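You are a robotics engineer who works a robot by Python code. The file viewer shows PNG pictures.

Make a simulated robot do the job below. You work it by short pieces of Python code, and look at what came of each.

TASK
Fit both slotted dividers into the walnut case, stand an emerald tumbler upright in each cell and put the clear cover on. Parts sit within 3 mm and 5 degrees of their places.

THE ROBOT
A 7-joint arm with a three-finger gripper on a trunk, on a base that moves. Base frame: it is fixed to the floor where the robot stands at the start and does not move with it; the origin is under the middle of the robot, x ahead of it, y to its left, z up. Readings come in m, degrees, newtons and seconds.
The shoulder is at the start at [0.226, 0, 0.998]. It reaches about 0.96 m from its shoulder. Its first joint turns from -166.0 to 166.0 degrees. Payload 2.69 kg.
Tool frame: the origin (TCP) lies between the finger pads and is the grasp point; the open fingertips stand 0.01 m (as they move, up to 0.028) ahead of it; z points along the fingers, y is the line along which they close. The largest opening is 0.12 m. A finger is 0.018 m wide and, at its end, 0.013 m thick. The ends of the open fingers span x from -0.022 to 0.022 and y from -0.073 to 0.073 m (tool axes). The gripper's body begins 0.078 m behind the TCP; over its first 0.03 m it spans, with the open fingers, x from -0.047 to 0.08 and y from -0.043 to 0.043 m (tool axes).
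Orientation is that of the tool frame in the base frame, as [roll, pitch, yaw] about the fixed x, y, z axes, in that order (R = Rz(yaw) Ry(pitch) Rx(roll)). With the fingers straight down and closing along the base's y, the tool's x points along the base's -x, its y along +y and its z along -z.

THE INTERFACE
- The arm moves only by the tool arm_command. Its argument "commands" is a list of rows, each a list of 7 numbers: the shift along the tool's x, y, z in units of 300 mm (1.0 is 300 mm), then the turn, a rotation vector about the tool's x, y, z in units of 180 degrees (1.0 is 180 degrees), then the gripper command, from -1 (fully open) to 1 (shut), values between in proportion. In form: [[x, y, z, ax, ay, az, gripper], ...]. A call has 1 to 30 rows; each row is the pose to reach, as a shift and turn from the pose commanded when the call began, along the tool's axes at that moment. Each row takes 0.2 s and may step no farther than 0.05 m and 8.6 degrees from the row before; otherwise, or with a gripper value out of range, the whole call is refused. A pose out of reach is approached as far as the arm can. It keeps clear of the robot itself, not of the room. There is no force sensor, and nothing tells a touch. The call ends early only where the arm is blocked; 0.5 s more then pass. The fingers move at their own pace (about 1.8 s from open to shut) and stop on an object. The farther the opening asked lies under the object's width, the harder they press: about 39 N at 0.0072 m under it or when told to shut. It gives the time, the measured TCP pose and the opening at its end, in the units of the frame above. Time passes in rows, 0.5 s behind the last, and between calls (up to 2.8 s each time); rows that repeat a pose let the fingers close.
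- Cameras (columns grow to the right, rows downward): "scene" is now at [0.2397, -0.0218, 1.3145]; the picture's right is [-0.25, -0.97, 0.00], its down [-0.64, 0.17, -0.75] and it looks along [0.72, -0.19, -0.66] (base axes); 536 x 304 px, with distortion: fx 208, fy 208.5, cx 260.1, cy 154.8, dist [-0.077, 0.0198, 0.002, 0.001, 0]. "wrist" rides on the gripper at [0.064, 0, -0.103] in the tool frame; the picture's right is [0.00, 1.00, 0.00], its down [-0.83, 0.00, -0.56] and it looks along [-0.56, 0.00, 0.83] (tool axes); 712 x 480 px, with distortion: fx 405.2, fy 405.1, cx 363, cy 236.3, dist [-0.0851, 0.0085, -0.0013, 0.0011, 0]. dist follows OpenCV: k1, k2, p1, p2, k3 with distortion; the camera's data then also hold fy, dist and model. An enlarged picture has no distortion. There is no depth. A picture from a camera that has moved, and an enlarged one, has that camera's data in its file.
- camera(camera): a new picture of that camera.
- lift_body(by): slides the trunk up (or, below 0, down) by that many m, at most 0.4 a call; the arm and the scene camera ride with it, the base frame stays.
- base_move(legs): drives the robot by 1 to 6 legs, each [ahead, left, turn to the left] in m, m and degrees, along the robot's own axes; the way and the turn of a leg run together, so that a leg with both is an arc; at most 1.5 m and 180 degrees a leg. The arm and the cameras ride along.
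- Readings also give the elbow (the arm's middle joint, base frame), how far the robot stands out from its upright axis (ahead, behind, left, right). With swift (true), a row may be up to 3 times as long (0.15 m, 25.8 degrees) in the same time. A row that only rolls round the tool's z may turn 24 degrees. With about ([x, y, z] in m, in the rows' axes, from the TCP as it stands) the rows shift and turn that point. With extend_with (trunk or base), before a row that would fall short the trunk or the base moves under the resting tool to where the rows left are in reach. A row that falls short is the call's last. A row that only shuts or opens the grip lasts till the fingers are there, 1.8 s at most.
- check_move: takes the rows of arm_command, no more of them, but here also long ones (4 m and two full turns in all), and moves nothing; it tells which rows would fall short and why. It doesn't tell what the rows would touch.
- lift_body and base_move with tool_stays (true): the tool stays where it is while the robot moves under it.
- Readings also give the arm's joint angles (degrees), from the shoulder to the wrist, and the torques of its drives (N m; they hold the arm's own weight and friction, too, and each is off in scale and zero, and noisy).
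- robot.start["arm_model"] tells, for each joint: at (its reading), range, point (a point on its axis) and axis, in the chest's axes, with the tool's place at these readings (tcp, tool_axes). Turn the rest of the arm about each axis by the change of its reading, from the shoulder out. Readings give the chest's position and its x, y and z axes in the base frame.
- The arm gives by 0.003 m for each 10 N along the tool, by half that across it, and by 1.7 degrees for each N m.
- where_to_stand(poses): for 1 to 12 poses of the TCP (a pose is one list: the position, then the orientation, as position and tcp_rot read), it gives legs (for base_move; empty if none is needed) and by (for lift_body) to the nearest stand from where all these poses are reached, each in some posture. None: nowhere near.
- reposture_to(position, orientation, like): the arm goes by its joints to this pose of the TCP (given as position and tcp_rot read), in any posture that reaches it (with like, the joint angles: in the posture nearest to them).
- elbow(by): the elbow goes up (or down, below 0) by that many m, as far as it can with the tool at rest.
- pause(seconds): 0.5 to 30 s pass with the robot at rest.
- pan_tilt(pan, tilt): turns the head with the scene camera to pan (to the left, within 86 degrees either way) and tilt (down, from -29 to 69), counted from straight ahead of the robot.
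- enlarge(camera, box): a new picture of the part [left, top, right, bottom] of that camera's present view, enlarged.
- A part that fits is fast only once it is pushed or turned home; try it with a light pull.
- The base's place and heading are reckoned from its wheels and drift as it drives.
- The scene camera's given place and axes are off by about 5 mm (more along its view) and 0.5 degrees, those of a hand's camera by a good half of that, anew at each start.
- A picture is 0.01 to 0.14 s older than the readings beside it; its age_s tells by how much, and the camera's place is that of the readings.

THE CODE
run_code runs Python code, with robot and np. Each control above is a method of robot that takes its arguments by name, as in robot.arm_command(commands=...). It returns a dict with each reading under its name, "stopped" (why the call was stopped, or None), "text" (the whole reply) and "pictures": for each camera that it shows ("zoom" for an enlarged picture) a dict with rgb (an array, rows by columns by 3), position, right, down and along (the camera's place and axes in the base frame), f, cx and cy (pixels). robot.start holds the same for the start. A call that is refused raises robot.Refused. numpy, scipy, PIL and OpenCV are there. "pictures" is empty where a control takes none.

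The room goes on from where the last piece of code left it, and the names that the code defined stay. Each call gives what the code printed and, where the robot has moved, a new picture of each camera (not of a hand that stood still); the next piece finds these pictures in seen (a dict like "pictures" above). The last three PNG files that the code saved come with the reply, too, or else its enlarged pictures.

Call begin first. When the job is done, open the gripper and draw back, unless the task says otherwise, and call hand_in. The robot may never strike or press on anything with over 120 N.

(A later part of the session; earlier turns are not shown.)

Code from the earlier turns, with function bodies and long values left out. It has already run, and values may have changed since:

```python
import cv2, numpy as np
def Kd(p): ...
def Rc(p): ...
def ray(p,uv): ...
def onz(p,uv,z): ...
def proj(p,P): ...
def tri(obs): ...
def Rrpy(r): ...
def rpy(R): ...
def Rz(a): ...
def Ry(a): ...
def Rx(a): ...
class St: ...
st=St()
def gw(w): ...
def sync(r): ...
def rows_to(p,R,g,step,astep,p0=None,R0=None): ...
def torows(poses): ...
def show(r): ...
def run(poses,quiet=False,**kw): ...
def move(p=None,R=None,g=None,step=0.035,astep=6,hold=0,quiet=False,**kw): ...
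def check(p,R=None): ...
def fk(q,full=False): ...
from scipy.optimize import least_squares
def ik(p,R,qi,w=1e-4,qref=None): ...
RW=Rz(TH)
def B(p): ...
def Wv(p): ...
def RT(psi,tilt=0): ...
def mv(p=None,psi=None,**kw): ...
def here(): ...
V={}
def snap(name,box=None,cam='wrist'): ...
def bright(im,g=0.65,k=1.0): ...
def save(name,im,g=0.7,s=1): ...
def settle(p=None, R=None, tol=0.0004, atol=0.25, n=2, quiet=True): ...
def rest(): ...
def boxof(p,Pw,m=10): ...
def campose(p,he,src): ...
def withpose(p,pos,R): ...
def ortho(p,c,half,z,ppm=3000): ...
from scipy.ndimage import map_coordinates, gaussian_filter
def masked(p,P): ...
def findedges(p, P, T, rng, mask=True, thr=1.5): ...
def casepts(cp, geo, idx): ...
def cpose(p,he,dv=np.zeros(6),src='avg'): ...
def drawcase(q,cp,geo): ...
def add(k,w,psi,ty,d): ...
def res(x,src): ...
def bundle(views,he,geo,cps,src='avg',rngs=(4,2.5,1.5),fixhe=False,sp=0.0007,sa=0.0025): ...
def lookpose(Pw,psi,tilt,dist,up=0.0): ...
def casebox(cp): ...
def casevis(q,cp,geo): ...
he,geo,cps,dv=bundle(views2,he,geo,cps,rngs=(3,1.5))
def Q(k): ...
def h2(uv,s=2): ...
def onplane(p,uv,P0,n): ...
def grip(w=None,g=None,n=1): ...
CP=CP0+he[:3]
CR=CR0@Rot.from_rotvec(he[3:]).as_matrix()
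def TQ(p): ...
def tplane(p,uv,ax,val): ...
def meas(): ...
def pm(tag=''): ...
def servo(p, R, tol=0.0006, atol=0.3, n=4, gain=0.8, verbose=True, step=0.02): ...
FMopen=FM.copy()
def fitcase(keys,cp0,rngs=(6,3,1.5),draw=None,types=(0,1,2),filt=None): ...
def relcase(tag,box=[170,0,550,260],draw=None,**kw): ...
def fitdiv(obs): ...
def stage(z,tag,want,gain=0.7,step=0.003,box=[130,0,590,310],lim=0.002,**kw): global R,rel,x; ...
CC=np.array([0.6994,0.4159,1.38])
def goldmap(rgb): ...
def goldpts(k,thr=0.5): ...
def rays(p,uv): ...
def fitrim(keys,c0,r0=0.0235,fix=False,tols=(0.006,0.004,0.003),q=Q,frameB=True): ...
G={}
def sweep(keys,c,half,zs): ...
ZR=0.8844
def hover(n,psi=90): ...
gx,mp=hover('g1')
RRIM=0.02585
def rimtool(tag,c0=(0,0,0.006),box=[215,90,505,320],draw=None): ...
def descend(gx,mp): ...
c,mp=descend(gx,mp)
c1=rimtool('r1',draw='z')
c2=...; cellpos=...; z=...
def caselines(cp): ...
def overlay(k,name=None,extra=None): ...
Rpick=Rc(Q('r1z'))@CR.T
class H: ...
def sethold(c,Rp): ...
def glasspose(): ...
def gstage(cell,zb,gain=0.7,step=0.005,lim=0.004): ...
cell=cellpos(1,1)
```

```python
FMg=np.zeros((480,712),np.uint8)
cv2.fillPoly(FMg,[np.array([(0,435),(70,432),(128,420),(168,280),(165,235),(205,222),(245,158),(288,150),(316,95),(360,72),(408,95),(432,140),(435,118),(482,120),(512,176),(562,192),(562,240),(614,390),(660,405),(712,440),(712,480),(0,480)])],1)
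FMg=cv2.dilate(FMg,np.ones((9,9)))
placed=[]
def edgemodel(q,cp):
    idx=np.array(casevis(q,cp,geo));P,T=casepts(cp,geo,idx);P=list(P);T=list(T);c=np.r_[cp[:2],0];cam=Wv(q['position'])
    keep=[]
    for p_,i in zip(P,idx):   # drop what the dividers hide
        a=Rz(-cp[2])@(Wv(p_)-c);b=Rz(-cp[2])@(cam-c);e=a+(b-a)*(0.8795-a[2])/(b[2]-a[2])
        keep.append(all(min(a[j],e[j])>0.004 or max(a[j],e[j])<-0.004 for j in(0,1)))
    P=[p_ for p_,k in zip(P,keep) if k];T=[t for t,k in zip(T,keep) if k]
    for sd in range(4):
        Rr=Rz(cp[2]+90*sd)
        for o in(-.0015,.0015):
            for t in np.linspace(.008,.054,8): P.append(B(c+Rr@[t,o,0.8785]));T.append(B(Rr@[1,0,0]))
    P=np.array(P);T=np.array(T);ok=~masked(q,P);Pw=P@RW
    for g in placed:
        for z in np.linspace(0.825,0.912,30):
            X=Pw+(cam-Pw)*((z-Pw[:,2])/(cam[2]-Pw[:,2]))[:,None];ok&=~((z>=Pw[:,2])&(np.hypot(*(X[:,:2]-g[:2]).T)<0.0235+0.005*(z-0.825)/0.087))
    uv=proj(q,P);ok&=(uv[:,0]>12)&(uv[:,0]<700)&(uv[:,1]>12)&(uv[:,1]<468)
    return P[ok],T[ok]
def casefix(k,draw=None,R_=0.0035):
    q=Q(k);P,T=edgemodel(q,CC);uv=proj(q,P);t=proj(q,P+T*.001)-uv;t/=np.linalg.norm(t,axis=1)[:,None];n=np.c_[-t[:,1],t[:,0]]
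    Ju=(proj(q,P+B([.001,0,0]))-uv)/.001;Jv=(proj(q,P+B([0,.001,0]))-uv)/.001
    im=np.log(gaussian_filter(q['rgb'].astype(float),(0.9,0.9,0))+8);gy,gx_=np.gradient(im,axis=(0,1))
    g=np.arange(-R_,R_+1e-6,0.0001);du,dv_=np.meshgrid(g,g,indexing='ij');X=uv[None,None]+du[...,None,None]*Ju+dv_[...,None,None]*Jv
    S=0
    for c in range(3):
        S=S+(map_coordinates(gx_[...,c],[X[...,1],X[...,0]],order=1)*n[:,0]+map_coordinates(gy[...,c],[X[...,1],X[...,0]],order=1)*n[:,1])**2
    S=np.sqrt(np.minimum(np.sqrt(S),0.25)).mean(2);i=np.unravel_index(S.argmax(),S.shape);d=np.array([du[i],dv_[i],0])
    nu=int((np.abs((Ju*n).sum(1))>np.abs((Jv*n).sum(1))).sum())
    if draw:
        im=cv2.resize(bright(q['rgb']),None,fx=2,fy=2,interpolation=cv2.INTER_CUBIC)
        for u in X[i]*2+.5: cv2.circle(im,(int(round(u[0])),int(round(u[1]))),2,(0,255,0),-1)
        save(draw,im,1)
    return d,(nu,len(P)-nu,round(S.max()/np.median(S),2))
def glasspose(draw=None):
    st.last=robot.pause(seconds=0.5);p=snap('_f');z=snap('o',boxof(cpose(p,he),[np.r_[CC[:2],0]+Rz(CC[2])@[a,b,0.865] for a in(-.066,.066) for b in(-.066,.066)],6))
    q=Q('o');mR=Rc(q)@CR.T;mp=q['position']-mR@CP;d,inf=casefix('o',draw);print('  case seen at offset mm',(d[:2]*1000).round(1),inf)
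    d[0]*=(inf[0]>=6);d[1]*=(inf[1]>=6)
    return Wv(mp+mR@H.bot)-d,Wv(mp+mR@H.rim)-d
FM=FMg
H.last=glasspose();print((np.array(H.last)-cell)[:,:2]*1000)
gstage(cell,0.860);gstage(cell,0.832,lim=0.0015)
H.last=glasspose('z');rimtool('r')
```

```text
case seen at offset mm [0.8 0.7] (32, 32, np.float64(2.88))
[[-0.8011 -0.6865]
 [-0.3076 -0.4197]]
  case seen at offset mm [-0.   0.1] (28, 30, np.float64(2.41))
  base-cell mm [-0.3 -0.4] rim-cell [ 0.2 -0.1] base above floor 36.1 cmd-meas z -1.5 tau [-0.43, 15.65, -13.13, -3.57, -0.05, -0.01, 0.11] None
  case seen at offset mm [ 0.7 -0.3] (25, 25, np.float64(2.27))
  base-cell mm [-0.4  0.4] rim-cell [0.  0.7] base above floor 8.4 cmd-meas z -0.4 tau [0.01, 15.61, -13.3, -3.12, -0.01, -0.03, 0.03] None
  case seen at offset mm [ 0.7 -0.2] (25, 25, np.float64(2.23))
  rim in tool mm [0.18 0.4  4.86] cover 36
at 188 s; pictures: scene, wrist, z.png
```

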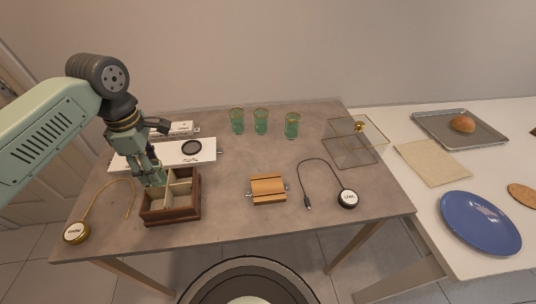

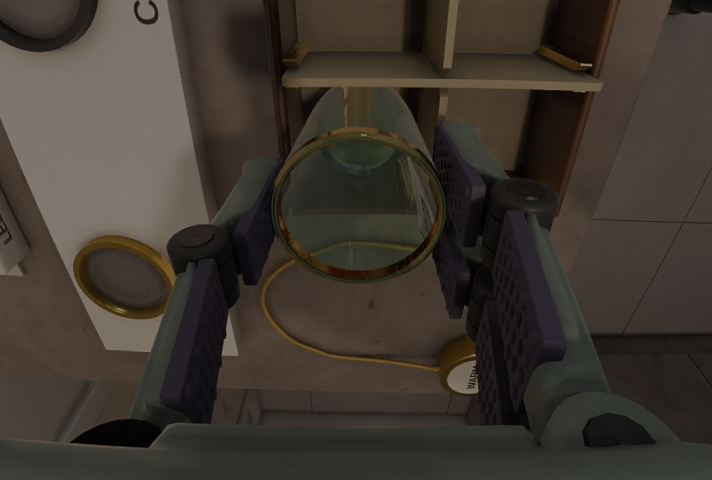

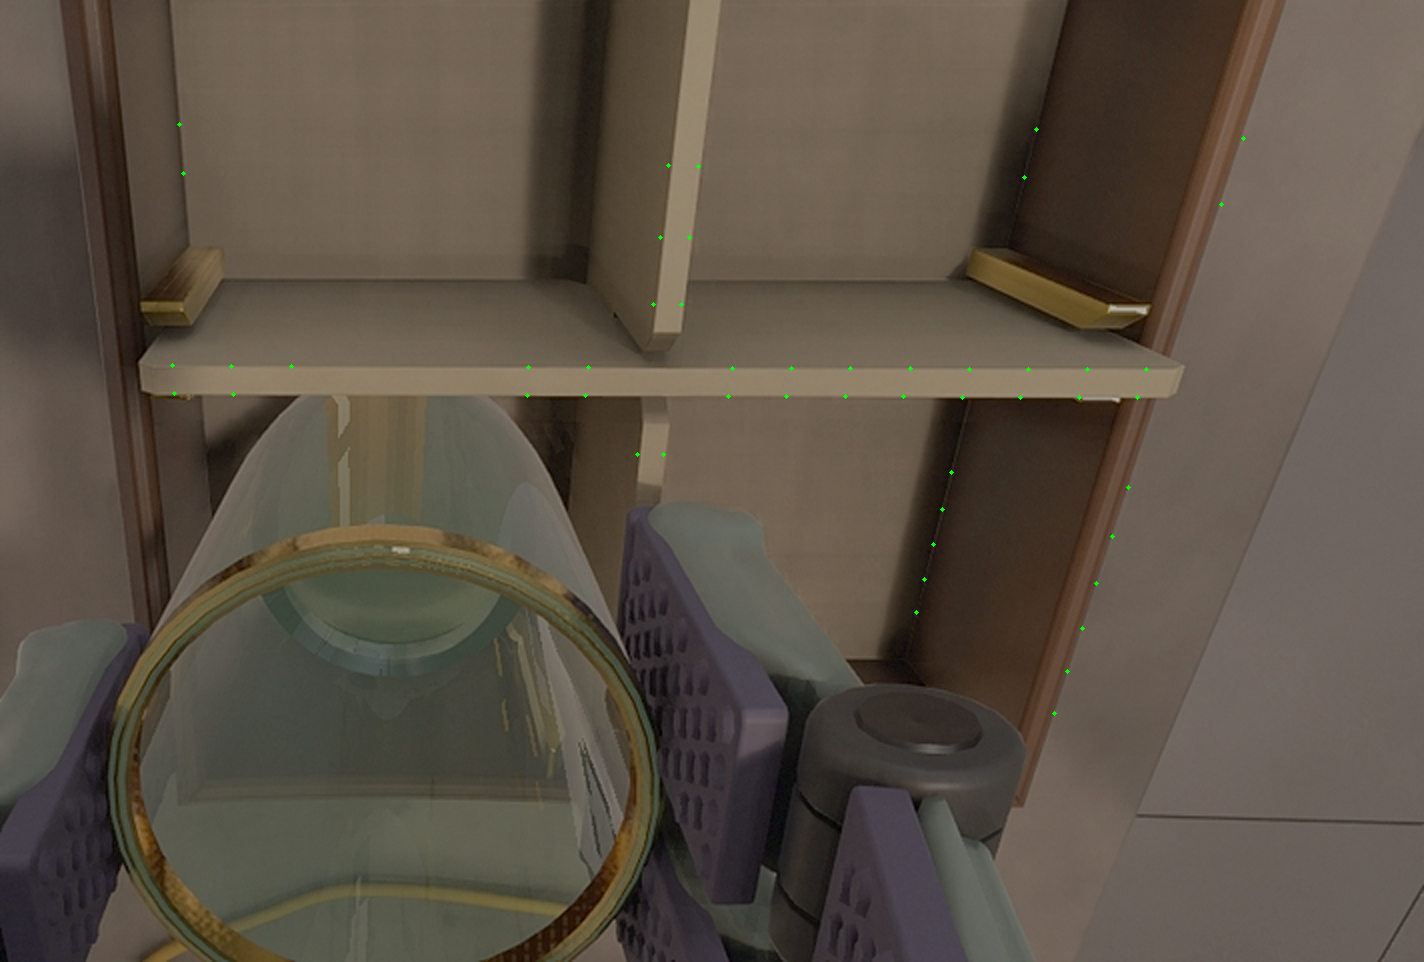

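```python
def setdown(cell,wopen=0.062):
    gstage(cell,geo[3]-0.0008,step=0.002,gain=0.5,lim=0.0006);a=rimtool('r')
    grip(wopen,n=2);st.last=robot.pause(seconds=0.5);b=rimtool('r',draw='z');print('  moved on release mm',((b-a)*1000).round(1))
    H.rim=b;H.bot=b-H.up*(ZR-0.8);bb,t=glasspose();print('  rim-cell',((t-cell)*1000).round(1))
setdown(cell)
move(st.p+[0,0,0.035],step=0.007,quiet=True);move(np.r_[st.p[:2],1.0],step=0.02)
placed.append(cell)
z=snap('s',[125,135,220,230],'scene');save('zs',z['rgb'],1,2)
```

```text
case seen at offset mm [0.1 0.1] (26, 23, np.float64(1.99))
  base-cell mm [-0.2  0.7] rim-cell [0.2 1. ] base above floor -1.2 cmd-meas z -0.4 tau [-0.53, 15.36, -12.87, -3.24, -0.04, -0.01, 0.07] None
  rim in tool mm [0.25 0.4  4.8 ] cover 36
grip -0.03333333333333344 -> 0.0623 None
  rim in tool mm [0.78 0.72 5.69] cover 36
  moved on release mm [0.5 0.3 0.9]
  case seen at offset mm [0.3 0.3] (26, 23, np.float64(2.02))
  rim-cell [ -0.5   0.2 906.1]
t 194.5 pos [0.8486, 0.1071, 1.0007] rot [180.0, 0.0, -112.9] w 0.0623 stop None | err mm [-1.5  2.1  0.7] ang [ 0.   -0.    0.22]
   q [-89.7, 108.8, 65.9, 108.4, 63.8, 105.4, 61.7] tau [0.07, 15.3, -12.15, -3.86, -0.07, 0.07, 0.07] elbow [0.6085, 0.3545, 1.1244]
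at 194 s; pictures: scene, wrist, z.png, zs.png
```

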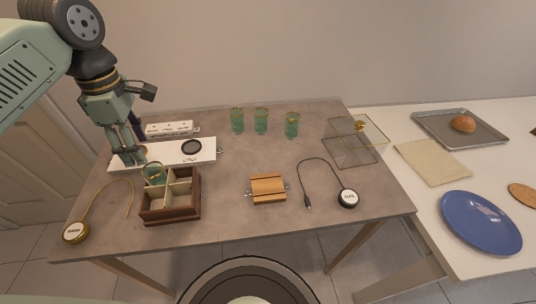

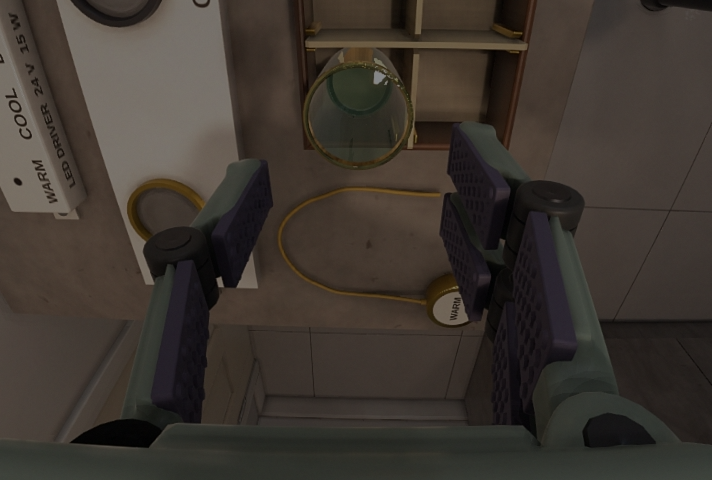

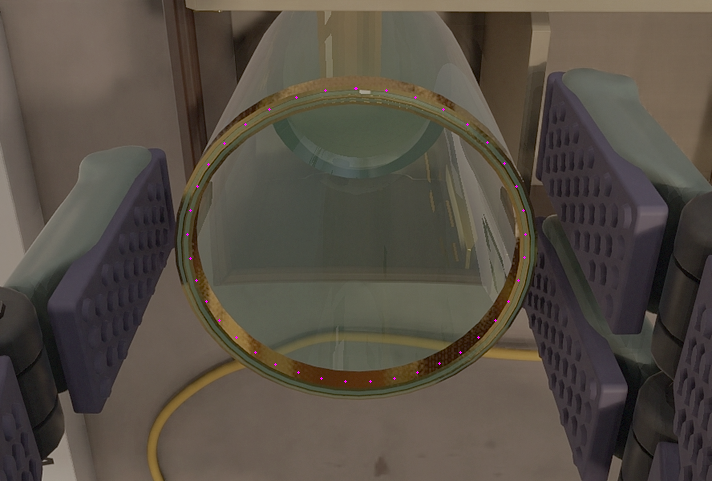

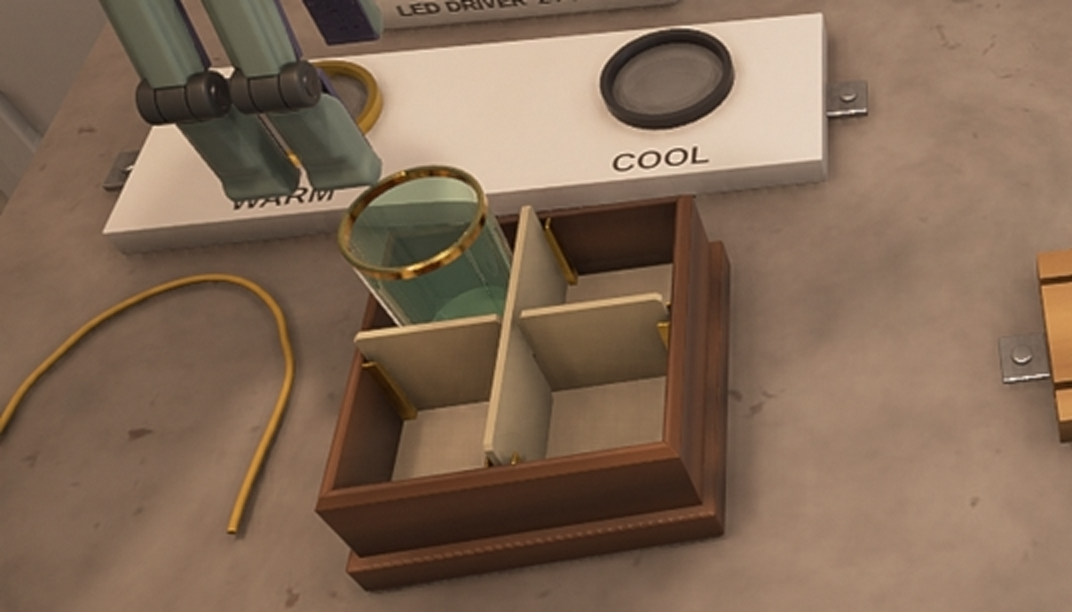

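```python
def pickglass(n):
    gx,mp=hover(n)
    assert np.hypot(*(gx[:2]-G[n][:2]))<0.004
    c,mp=descend(gx,mp);assert np.abs(c[:2]).max()<0.002
    grip(0.058);r=grip(0.0495,n=3);assert r['grip_width']>0.0505
    st.last=robot.pause(seconds=0.5);c1=rimtool('r1');Rp=Rc(Q('r1z'))@CR.T;snap('tb0',[280,50,440,200])
    move(st.p+[0,0,0.015],step=0.004,quiet=True);st.last=robot.pause(seconds=0.5);c2=rimtool('r2');assert abs(c2[2]-c1[2])<0.002
    move(np.r_[st.p[:2],1.025],step=0.02);st.last=robot.pause(seconds=0.5);c2=rimtool('r2');snap('tb1',[280,50,440,200])
    sethold(c2,Rp);save('m',np.hstack([V['tb0']['rgb'],V['tb1']['rgb']]))
def carry(su,sv,psi):
    cell=cellpos(su,sv)
    r=mv(cell+[0,0,1.025],psi+CC[2],step=0.025,astep=5);assert not r['stopped']
    H.last=glasspose();print((np.array(H.last)-cell)[:,:2]*1000)
    gstage(cell,0.917,gain=0.8);H.last=glasspose('z');rimtool('r')
    return cell
pickglass('g2')
cell=carry(1,-1,90)
```

```text
g2 rim [0.9683 0.2203 0.8844 0.026 ] [36, 36] tool-rim mm [-2.3  0.6 62.8] [ 0.1   0.12 90.19]
  rim in tool mm [0.99 1.5  5.31] cover 36
  rim in tool mm [1.13 0.55 5.43] cover 36
  rim in tool mm [-0.85  0.27  5.37] cover 36
 meas [0.9688 0.2186 0.8894] [ 0.13  0.17 90.24] w 0.0781
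grip 0.033333333333333215 -> 0.0582 None
grip 0.17499999999999993 -> 0.0519 None
  rim in tool mm [-0.63 -0.13  5.18] cover 36
  rim in tool mm [-0.96 -0.11  5.71] cover 36
t 208.6 pos [0.9718, -0.2028, 1.0238] rot [179.9, -0.2, -114.3] w 0.0519 stop None | err mm [-0.7  0.2 -1.2] ang [-0.14  0.17  0.2 ]
   q [-32.7, 114.8, 84.6, 62.2, 69.7, 105.7, 55.9] tau [0.2, 21.96, -10.88, -3.47, 0.04, 0.1, 0.1] elbow [0.765, 0.0741, 1.1499]
  rim in tool mm [-0.89 -0.11  5.63] cover 36
t 211.9 pos [0.823, 0.0455, 1.0255] rot [180.0, 0.0, -113.0] w 0.0519 stop None | err mm [-1.9 -3.1  0.5] ang [ 0.   -0.    0.12]
   q [-84.3, 111.6, 62.5, 110.8, 59.0, 105.7, 51.8] tau [-0.13, 14.69, -11.76, -5.11, -0.1, 0.09, 0.1] elbow [0.6318, 0.3309, 1.147]
  case seen at offset mm [ 0.3 -0.5] (23, 14, np.float64(2.2))
[[-0.5444 -1.4065]
 [-0.4188 -1.8943]]
  case seen at offset mm [ 0.3 -1. ] (24, 14, np.float64(2.18))
  base-cell mm [-0.4  1.8] rim-cell [-0.3  1.3] base above floor 93.0 cmd-meas z -0.1 tau [-0.38, 14.52, -12.06, -4.69, -0.03, 0.01, 0.09] None
  case seen at offset mm [ 0.3 -0.9] (24, 14, np.float64(2.17))
  rim in tool mm [-0.92 -0.03  5.85] cover 36
at 215 s; pictures: scene, wrist, m.png, z.png
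```

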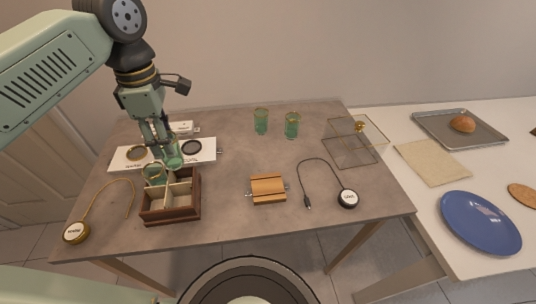

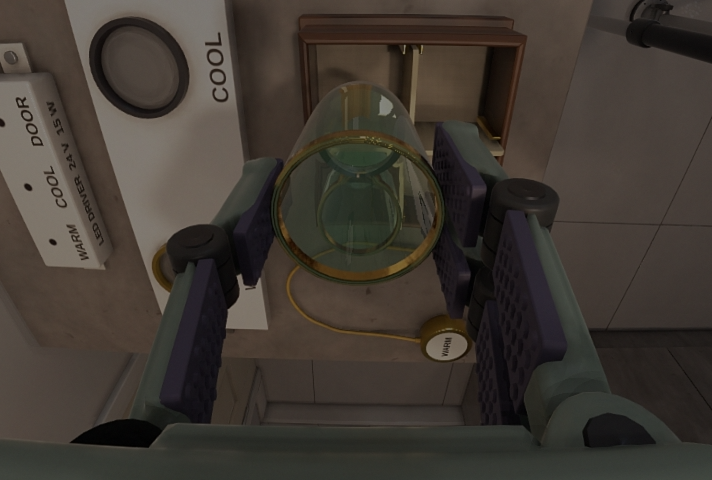

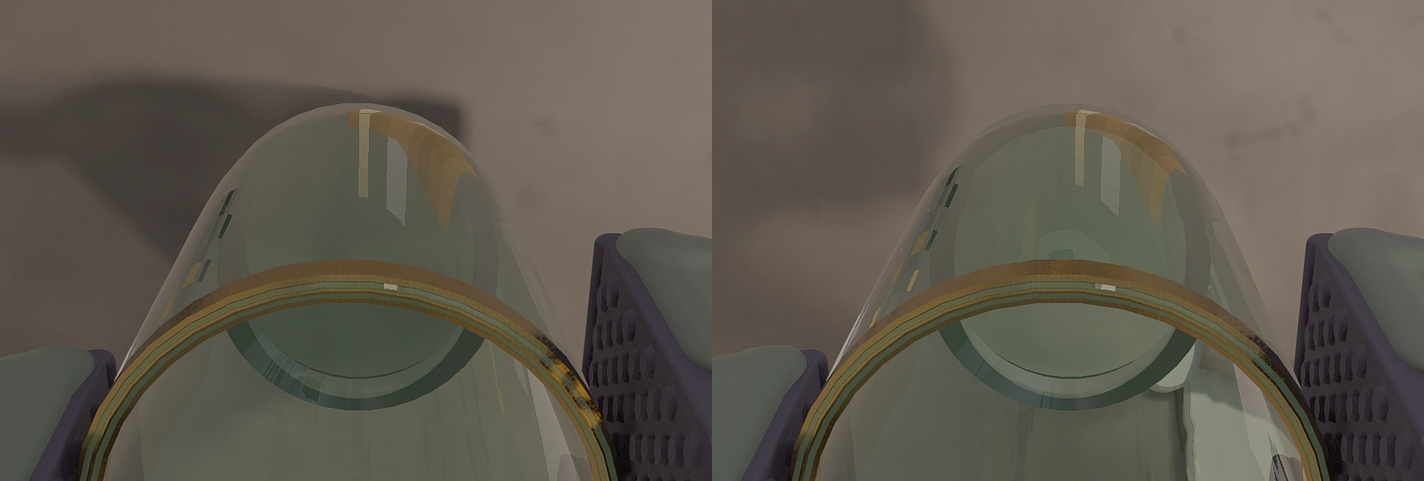

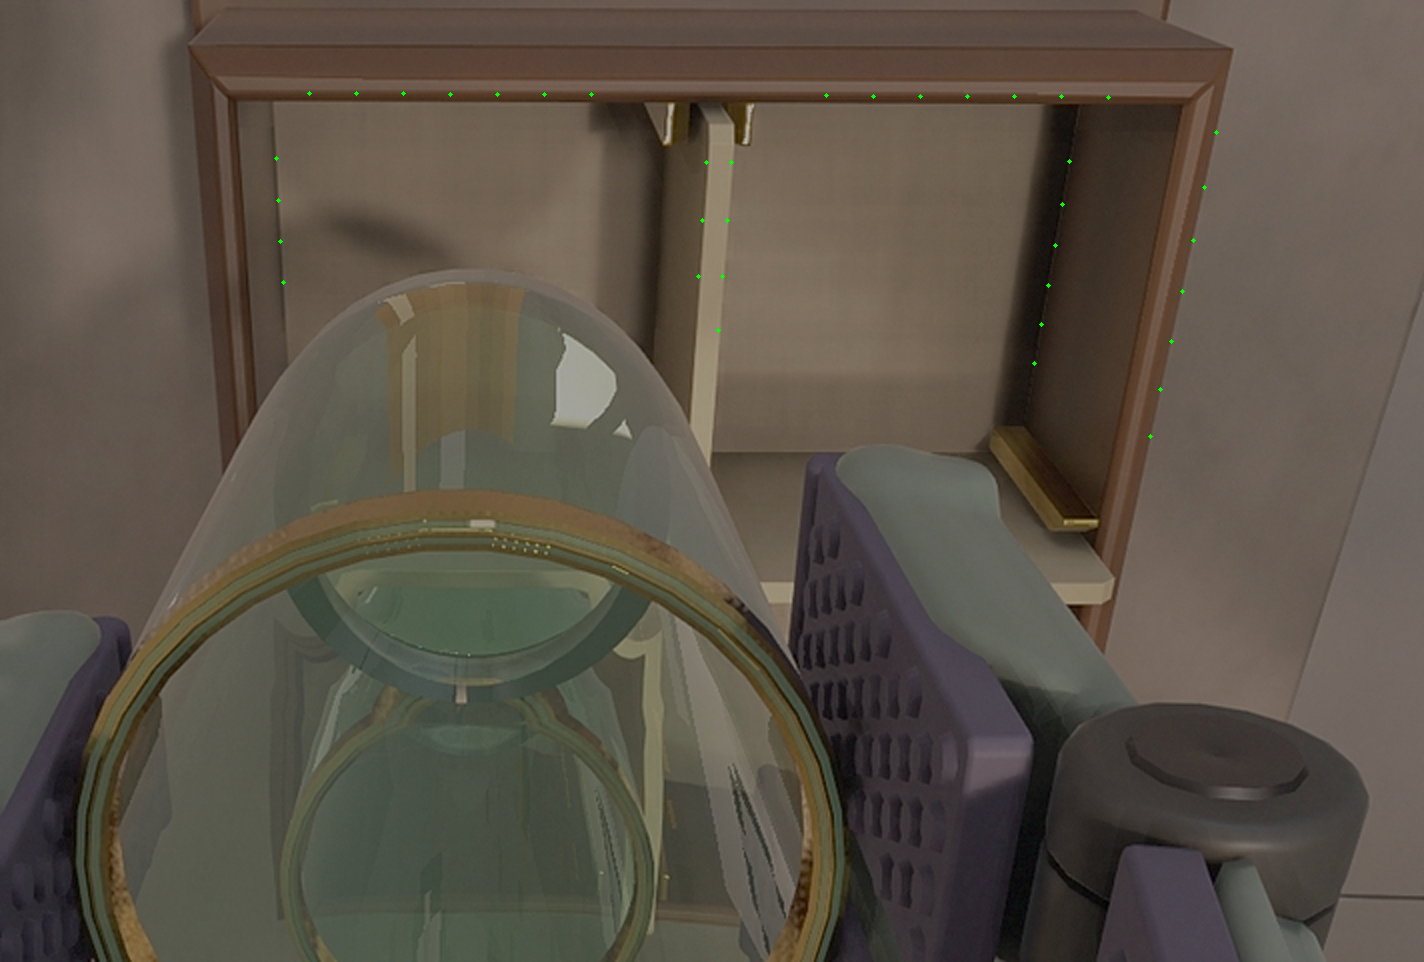

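```python
def casefix(k,draw=None,R_=0.0035):
    q=Q(k);P,T=edgemodel(q,CC);uv=proj(q,P);t=proj(q,P+T*.001)-uv;t/=np.linalg.norm(t,axis=1)[:,None];n=np.c_[-t[:,1],t[:,0]]
    Ju=(proj(q,P+B([.001,0,0]))-uv)/.001;Jv=(proj(q,P+B([0,.001,0]))-uv)/.001
    im=gaussian_filter(q['rgb'].astype(float),(1.2,1.2,0));gy,gx_=np.gradient(im,axis=(0,1))
    g=np.arange(-R_,R_+1e-6,0.0001);du,dv_=np.meshgrid(g,g,indexing='ij');X=uv[None,None]+du[...,None,None]*Ju+dv_[...,None,None]*Jv
    S=0
    for c in range(3):
        S=S+(map_coordinates(gx_[...,c],[X[...,1],X[...,0]],order=1)*n[:,0]+map_coordinates(gy[...,c],[X[...,1],X[...,0]],order=1)*n[:,1])**2
    S=(S**0.4).mean(2);i=np.unravel_index(S.argmax(),S.shape);d=np.array([du[i],dv_[i],0])
    nu=int((np.abs((Ju*n).sum(1))>np.abs((Jv*n).sum(1))).sum())
    if draw:
        im=cv2.resize(bright(q['rgb']),None,fx=2,fy=2,interpolation=cv2.INTER_CUBIC)
        for u in X[i]*2+.5: cv2.circle(im,(int(round(u[0])),int(round(u[1]))),2,(0,255,0),-1)
        save(draw,im,1)
    return d,(nu,len(P)-nu,float(round(S.max()/np.median(S),2)))
H.last=glasspose();print((np.array(H.last)-cell)[:,:2]*1000)
gstage(cell,0.884);gstage(cell,0.860,lim=0.002);gstage(cell,0.832,lim=0.0015)
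H.last=glasspose('z');rimtool('r')
z=snap('s',[125,135,220,230],'scene');save('zs',z['rgb'],1,2)
```

```text
case seen at offset mm [ 0.2 -0. ] (24, 14, 3.06)
[[-0.1947  0.9316]
 [-0.1103  0.393 ]]
  case seen at offset mm [ 0.3 -0. ] (23, 14, 3.19)
  base-cell mm [0.1 2.1] rim-cell [0.2 1.7] base above floor 61.4 cmd-meas z -0.2 tau [-0.57, 14.62, -12.1, -4.5, 0.0, -0.02, 0.08] None
  case seen at offset mm [-0.4  0.2] (21, 14, 3.06)
  base-cell mm [-0.7  0.7] rim-cell [-0.6  0.2] base above floor 36.5 cmd-meas z -0.1 tau [-0.57, 15.13, -12.53, -4.26, -0.09, 0.03, 0.04] None
  case seen at offset mm [1.8 0.2] (17, 11, 3.0)
  base-cell mm [-1.   1.2] rim-cell [-0.9  0.7] base above floor 9.1 cmd-meas z -1.0 tau [-0.55, 14.64, -12.55, -3.71, -0.02, 0.02, 0.09] None
  case seen at offset mm [1.9 0.2] (17, 11, 3.05)
  rim in tool mm [-0.56  0.14  4.5 ] cover 36
at 222 s; pictures: scene, wrist, z.png, zs.png
```

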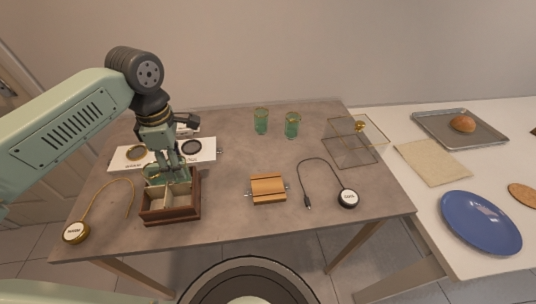

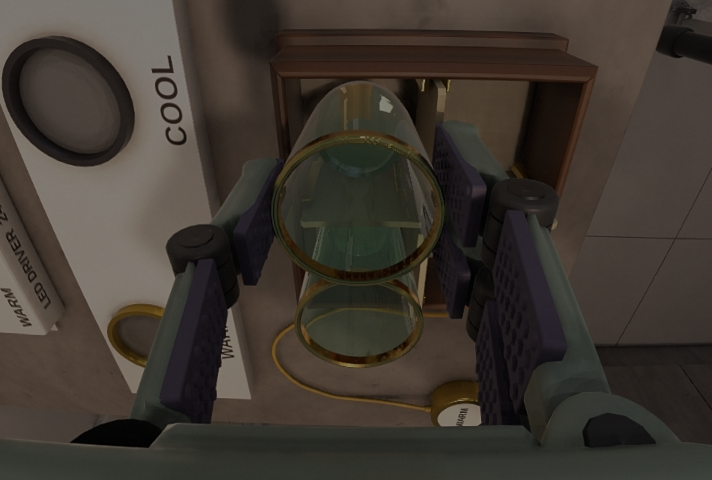

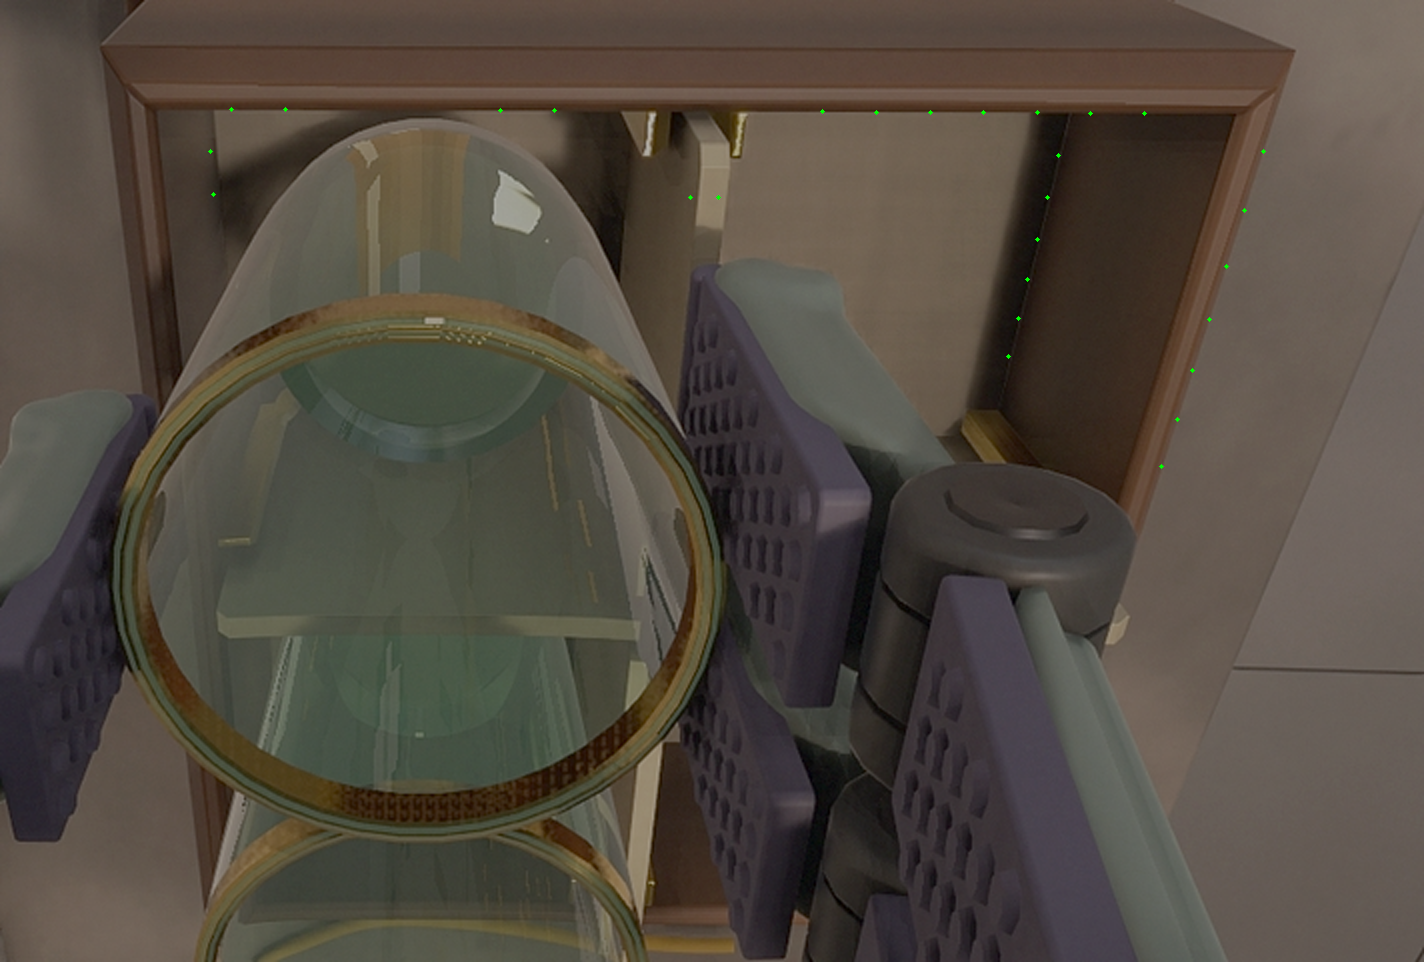

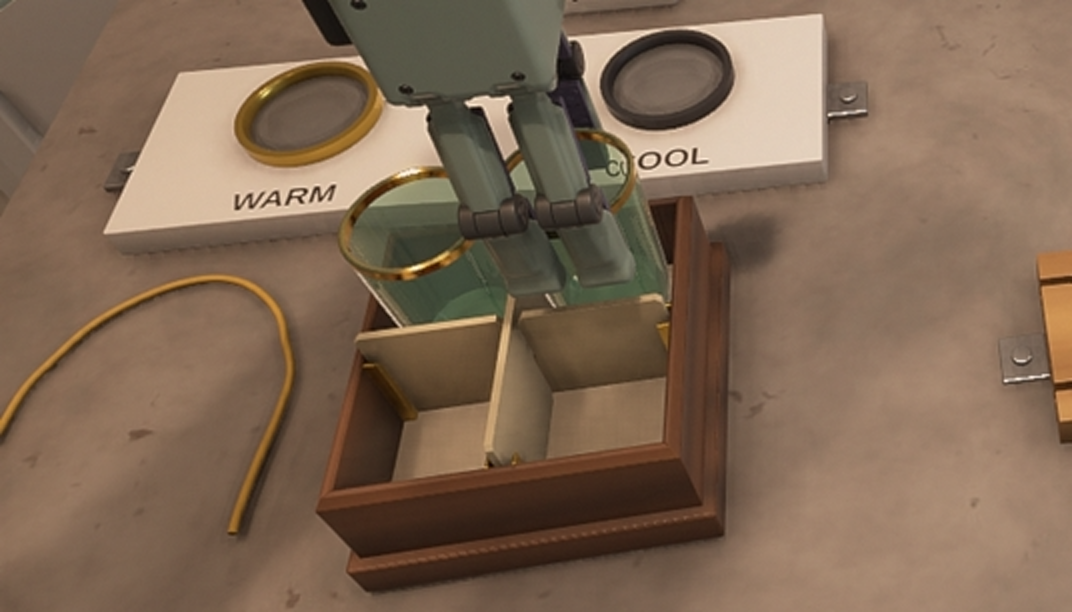

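```python
H.last=(H.last[0]+[0.0008,0,0],H.last[1]+[0.0008,0,0])
def setdown(cell,wopen=0.062):
    gstage(cell,geo[3]-0.0014,step=0.002,gain=0.7,lim=0.0008);a=rimtool('r')
    grip(wopen,n=2);st.last=robot.pause(seconds=0.5);b=rimtool('r',draw='z');print('  moved on release mm',((b-a)*1000).round(1))
    H.rim=b;H.bot=b-H.up*(ZR-0.8);bb,t=glasspose();print('  rim-cell',((t-cell)*1000).round(1))
setdown(cell)
move(st.p+[0,0,0.035],step=0.007,quiet=True);move(np.r_[st.p[:2],1.0],step=0.02)
placed.append(cell)
z=snap('s',[125,135,220,230],'scene');save('zs',z['rgb'],1,2)
```

```text
case seen at offset mm [ 0.8 -0.1] (13, 8, 3.2)
  base-cell mm [-1.5  0.6] rim-cell [-1.3  0.1] base above floor -2.1 cmd-meas z -0.6 tau [-0.56, 14.94, -12.81, -3.66, -0.03, 0.0, 0.07] None
  rim in tool mm [-0.76  0.12  5.29] cover 36
grip -0.03333333333333344 -> 0.0616 None
  rim in tool mm [-1.15  0.54  5.84] cover 36
  moved on release mm [-0.4  0.4  0.6]
  case seen at offset mm [ 0.8 -0.1] (13, 8, 3.1)
  rim-cell [ -2.    0.3 905.5]
t 228.0 pos [0.827, 0.0448, 1.0022] rot [179.8, 0.1, -112.9] w 0.0616 stop None | err mm [ 1.9 -2.   2.2] ang [0.17 0.14 0.22]
   q [-84.2, 110.2, 64.7, 112.5, 60.8, 103.9, 51.5] tau [-0.51, 13.79, -11.17, -4.17, 0.08, -0.06, 0.07] elbow [0.6362, 0.3343, 1.138]
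at 228 s; pictures: scene, wrist, z.png, zs.png
```

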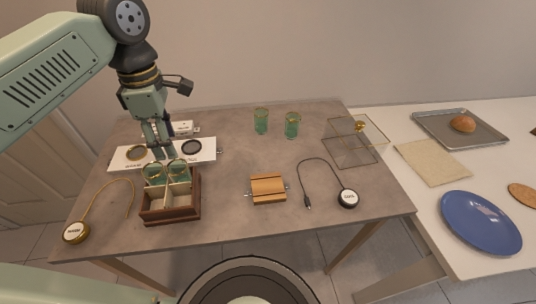

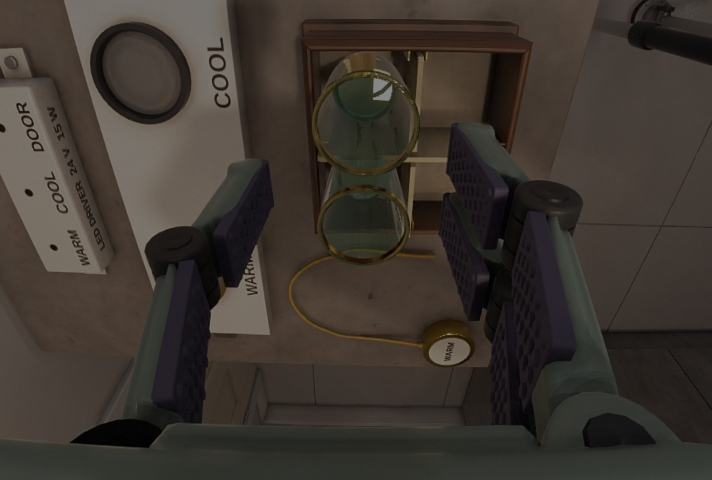

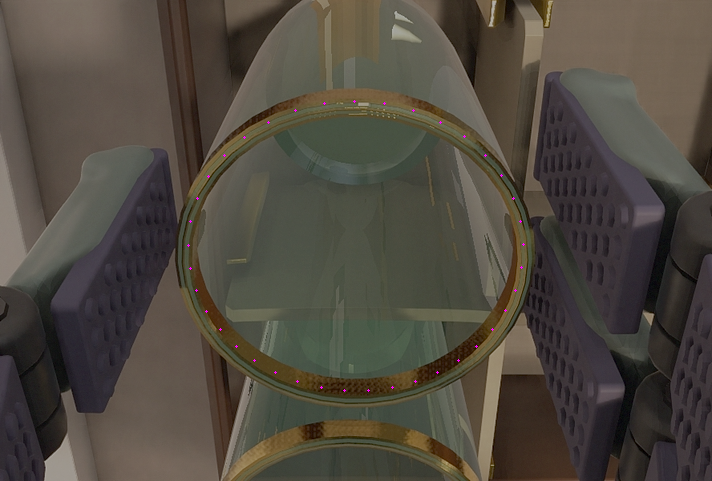

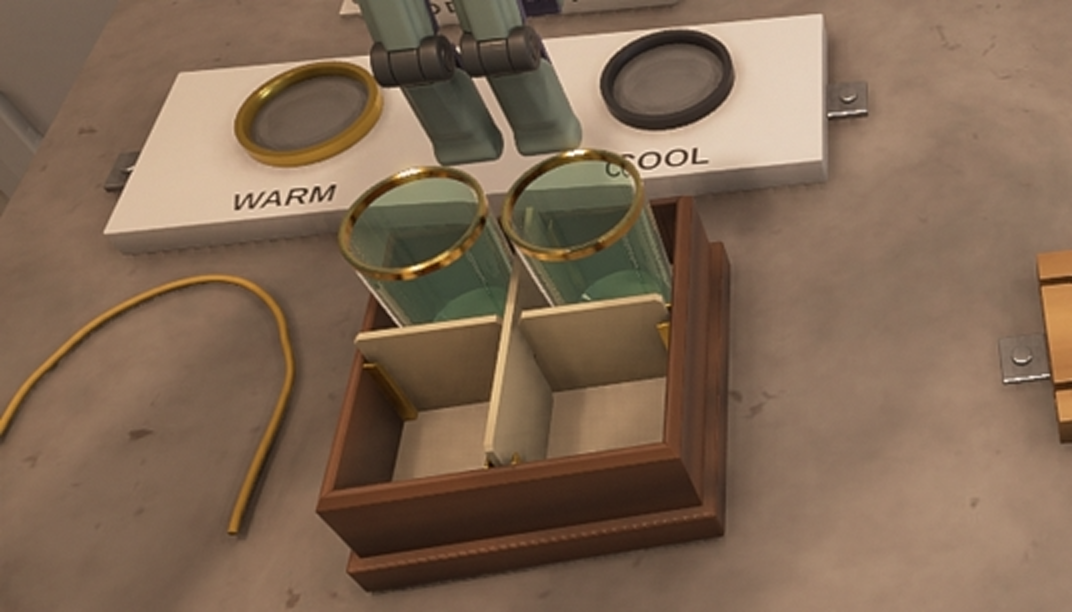

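```python
def survey(tag,psis=(90,0,180),z=1.0,off=0.045):
    global FM
    FM=FMopen;grip(g=-1);keys=[];ims=[]
    for psi in psis:
        r=mv(np.r_[CC[:2],z]+Rz(psi)@np.array([-off,0,0]),psi+CC[2],astep=8,quiet=True);assert not r['stopped']
        st.last=robot.pause(seconds=0.5);p=snap(f'{tag}f{psi}');k=f'{tag}{psi}'
        snap(k,boxof(cpose(p,he),[np.r_[CC[:2],0]+[a,b,zz] for a in(-.066,.066) for b in(-.066,.066) for zz in(.865,.91)],4));keys.append(k)
    return keys
def analyse(keys,name='m'):
    D={}
    for k in keys:
        D[k],inf=casefix(k);print(k,'case offset',(D[k]*1000).round(1),inf)
    def QQ(k):
        q=Q(k);q['position']=q['position']-B(D[k]);return q
    out=[]
    for c in placed:
        x,cov=fitrim(keys,np.r_[c[:2],0.907],RRIM,q=QQ,tols=(0.004,0.003,0.003));out.append(x)
        per=[((fitrim([k],x[:3],RRIM,fix=True,q=QQ,tols=(.003,.003))[0][:2]-c[:2])*1000).round(1).tolist() for k in keys]
        print('cell',np.sign(c[:2]-CC[:2]),'off mm',((x[:2]-c[:2])*1000).round(2),'z,r',x[2:],cov,per)
    ims=[]
    for k in keys:
        q=QQ(k);im=bright(q['rgb']).copy();P,T=edgemodel(Q(k),CC);a=np.linspace(0,6.28,24)
        for u in proj(q,P): cv2.circle(im,(int(u[0]+.5),int(u[1]+.5)),1,(0,255,0),-1)
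        for x in out:
            for u in proj(q,(x[:3]+x[3]*np.c_[np.cos(a),np.sin(a),0*a])@RW.T): cv2.circle(im,(int(u[0]+.5),int(u[1]+.5)),1,(255,0,255),-1)
        ims.append(im[:480])
    while len(ims)<4: ims.append(ims[0]*0)
    save(name,np.vstack([np.hstack(ims[:2]),np.hstack(ims[2:])]),1);return out,D
keys=survey('sv',(0,90,180));out,D=analyse(keys)
```

```text
grip -1 -> 0.1199 None
sv0 case offset [-1.2  0.7  0. ] (46, 66, 3.05)
sv90 case offset [1.  0.1 0. ] (65, 44, 3.2)
sv180 case offset [0.3 0.8 0. ] (42, 60, 2.84)
cell [1. 1.] off mm [ 0.1  -0.29] z,r [0.907  0.0259] [36, 36, 36] [[0.1, -0.4], [-0.3, -0.0], [0.4, -0.5]]
cell [ 1. -1.] off mm [-0.52 -0.12] z,r [0.9067 0.0258] [36, 36, 36] [[-0.4, -0.1], [-0.6, -0.4], [-0.6, 0.2]]
at 239 s; pictures: scene, wrist, m.png
```

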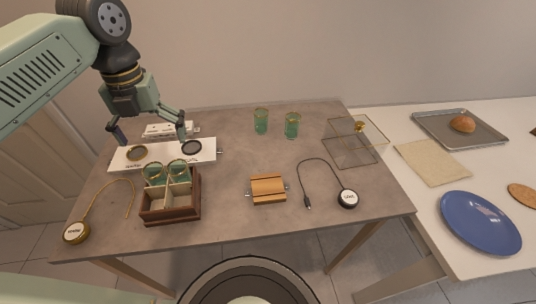

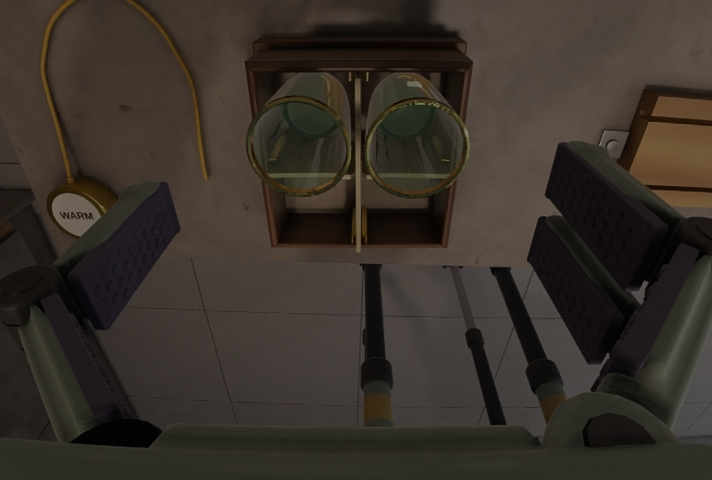

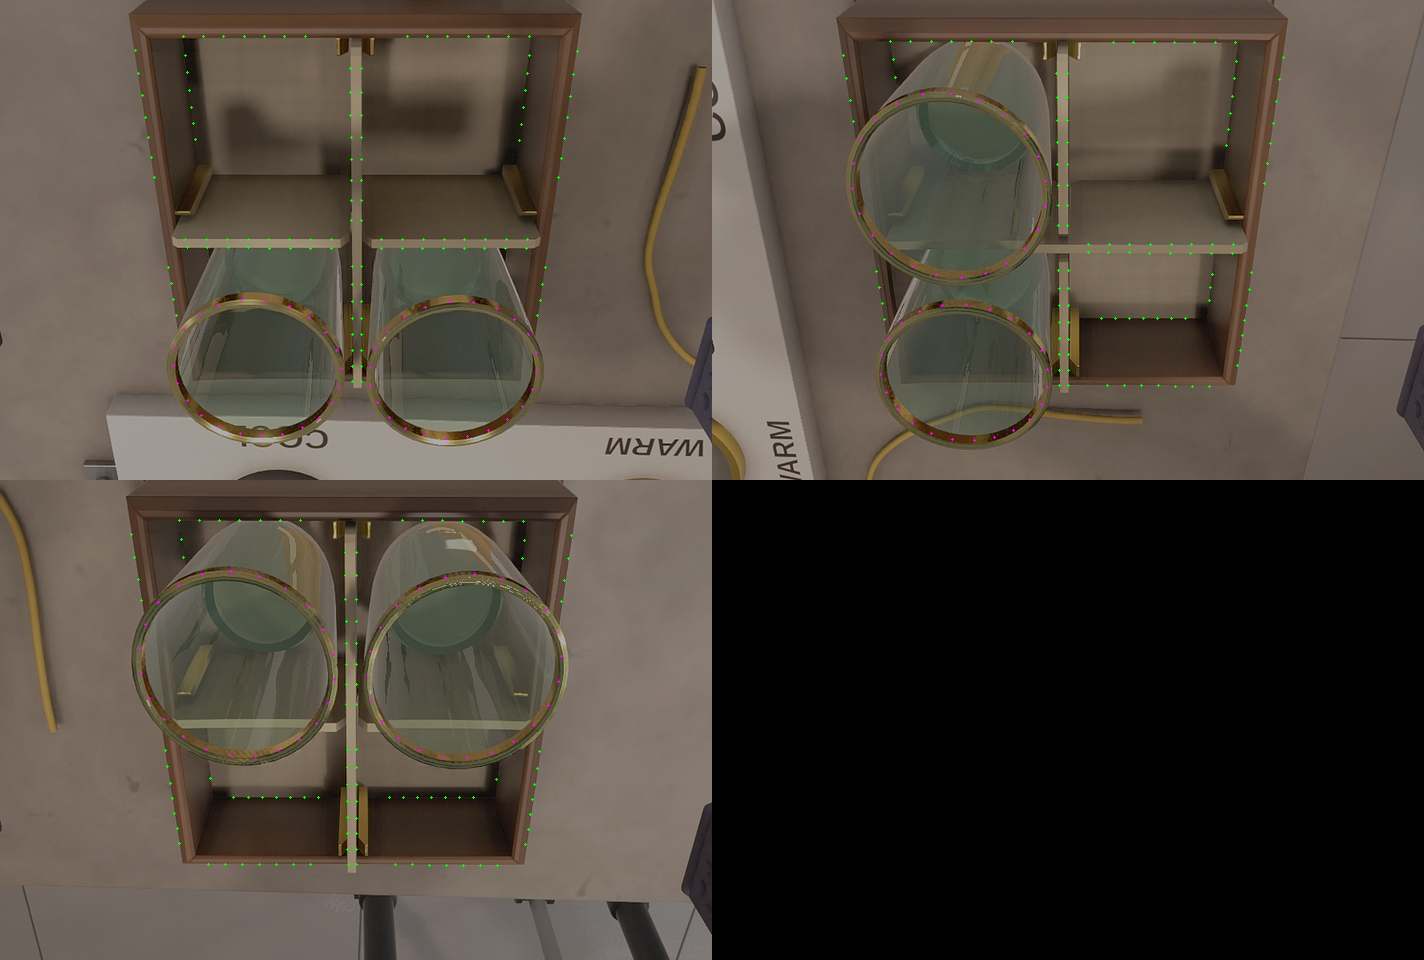

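```python
FM=FMg
pickglass('g3')
cell=carry(-1,1,0)
```

```text
g3 rim [0.9547 0.1361 0.8844 0.0258] [36, 36] tool-rim mm [ 0.2  0.8 60.7] [-0.32 -0.07 90.09]
  rim in tool mm [ 0.17 -1.23  9.07] cover 36
  rim in tool mm [ 0.07 -0.22  7.97] cover 36
 meas [0.954  0.1369 0.8918] [-0.23 -0.14 90.09] w 0.078
grip 0.033333333333333215 -> 0.058 None
grip 0.17499999999999993 -> 0.0521 None
  rim in tool mm [0.06 0.17 8.2 ] cover 36
  rim in tool mm [-0.04  0.11  8.34] cover 36
t 252.8 pos [0.9264, -0.2694, 1.0277] rot [-179.7, 0.1, -114.4] w 0.0521 stop None | err mm [0.6 2.6 2.7] ang [-0.03 -0.31  0.1 ]
   q [-25.4, 111.5, 78.5, 64.3, 75.0, 108.9, 45.9] tau [-0.13, 22.2, -11.46, -1.88, 0.06, -0.1, 0.04] elbow [0.774, 0.0306, 1.1379]
  rim in tool mm [-0.02  0.11  8.39] cover 36
t 257.3 pos [0.7913, 0.1285, 1.0259] rot [-179.9, 0.1, 156.8] w 0.0521 stop None | err mm [-1.6  0.3  0.9] ang [-0.13 -0.05 -0.08]
   q [-96.7, 106.4, 57.1, 115.0, 59.3, 110.6, 149.3] tau [-0.85, 14.68, -11.14, -4.72, -0.02, 0.08, 0.06] elbow [0.5725, 0.3771, 1.1216]
  case seen at offset mm [-0.   0.5] (25, 26, 2.92)
[[-1.6407 -1.3839]
 [-1.2488 -1.8679]]
  case seen at offset mm [-0.1  1. ] (21, 28, 3.21)
  base-cell mm [-0.2  0.1] rim-cell [ 0.2 -0.4] base above floor 92.6 cmd-meas z -0.8 tau [-0.51, 13.93, -11.58, -4.48, 0.03, 0.01, 0.07] None
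  case seen at offset mm [-0.1  1. ] (21, 28, 3.16)
  rim in tool mm [-0.34  0.1   8.58] cover 36
at 260 s; pictures: scene, wrist, m.png, z.png
```

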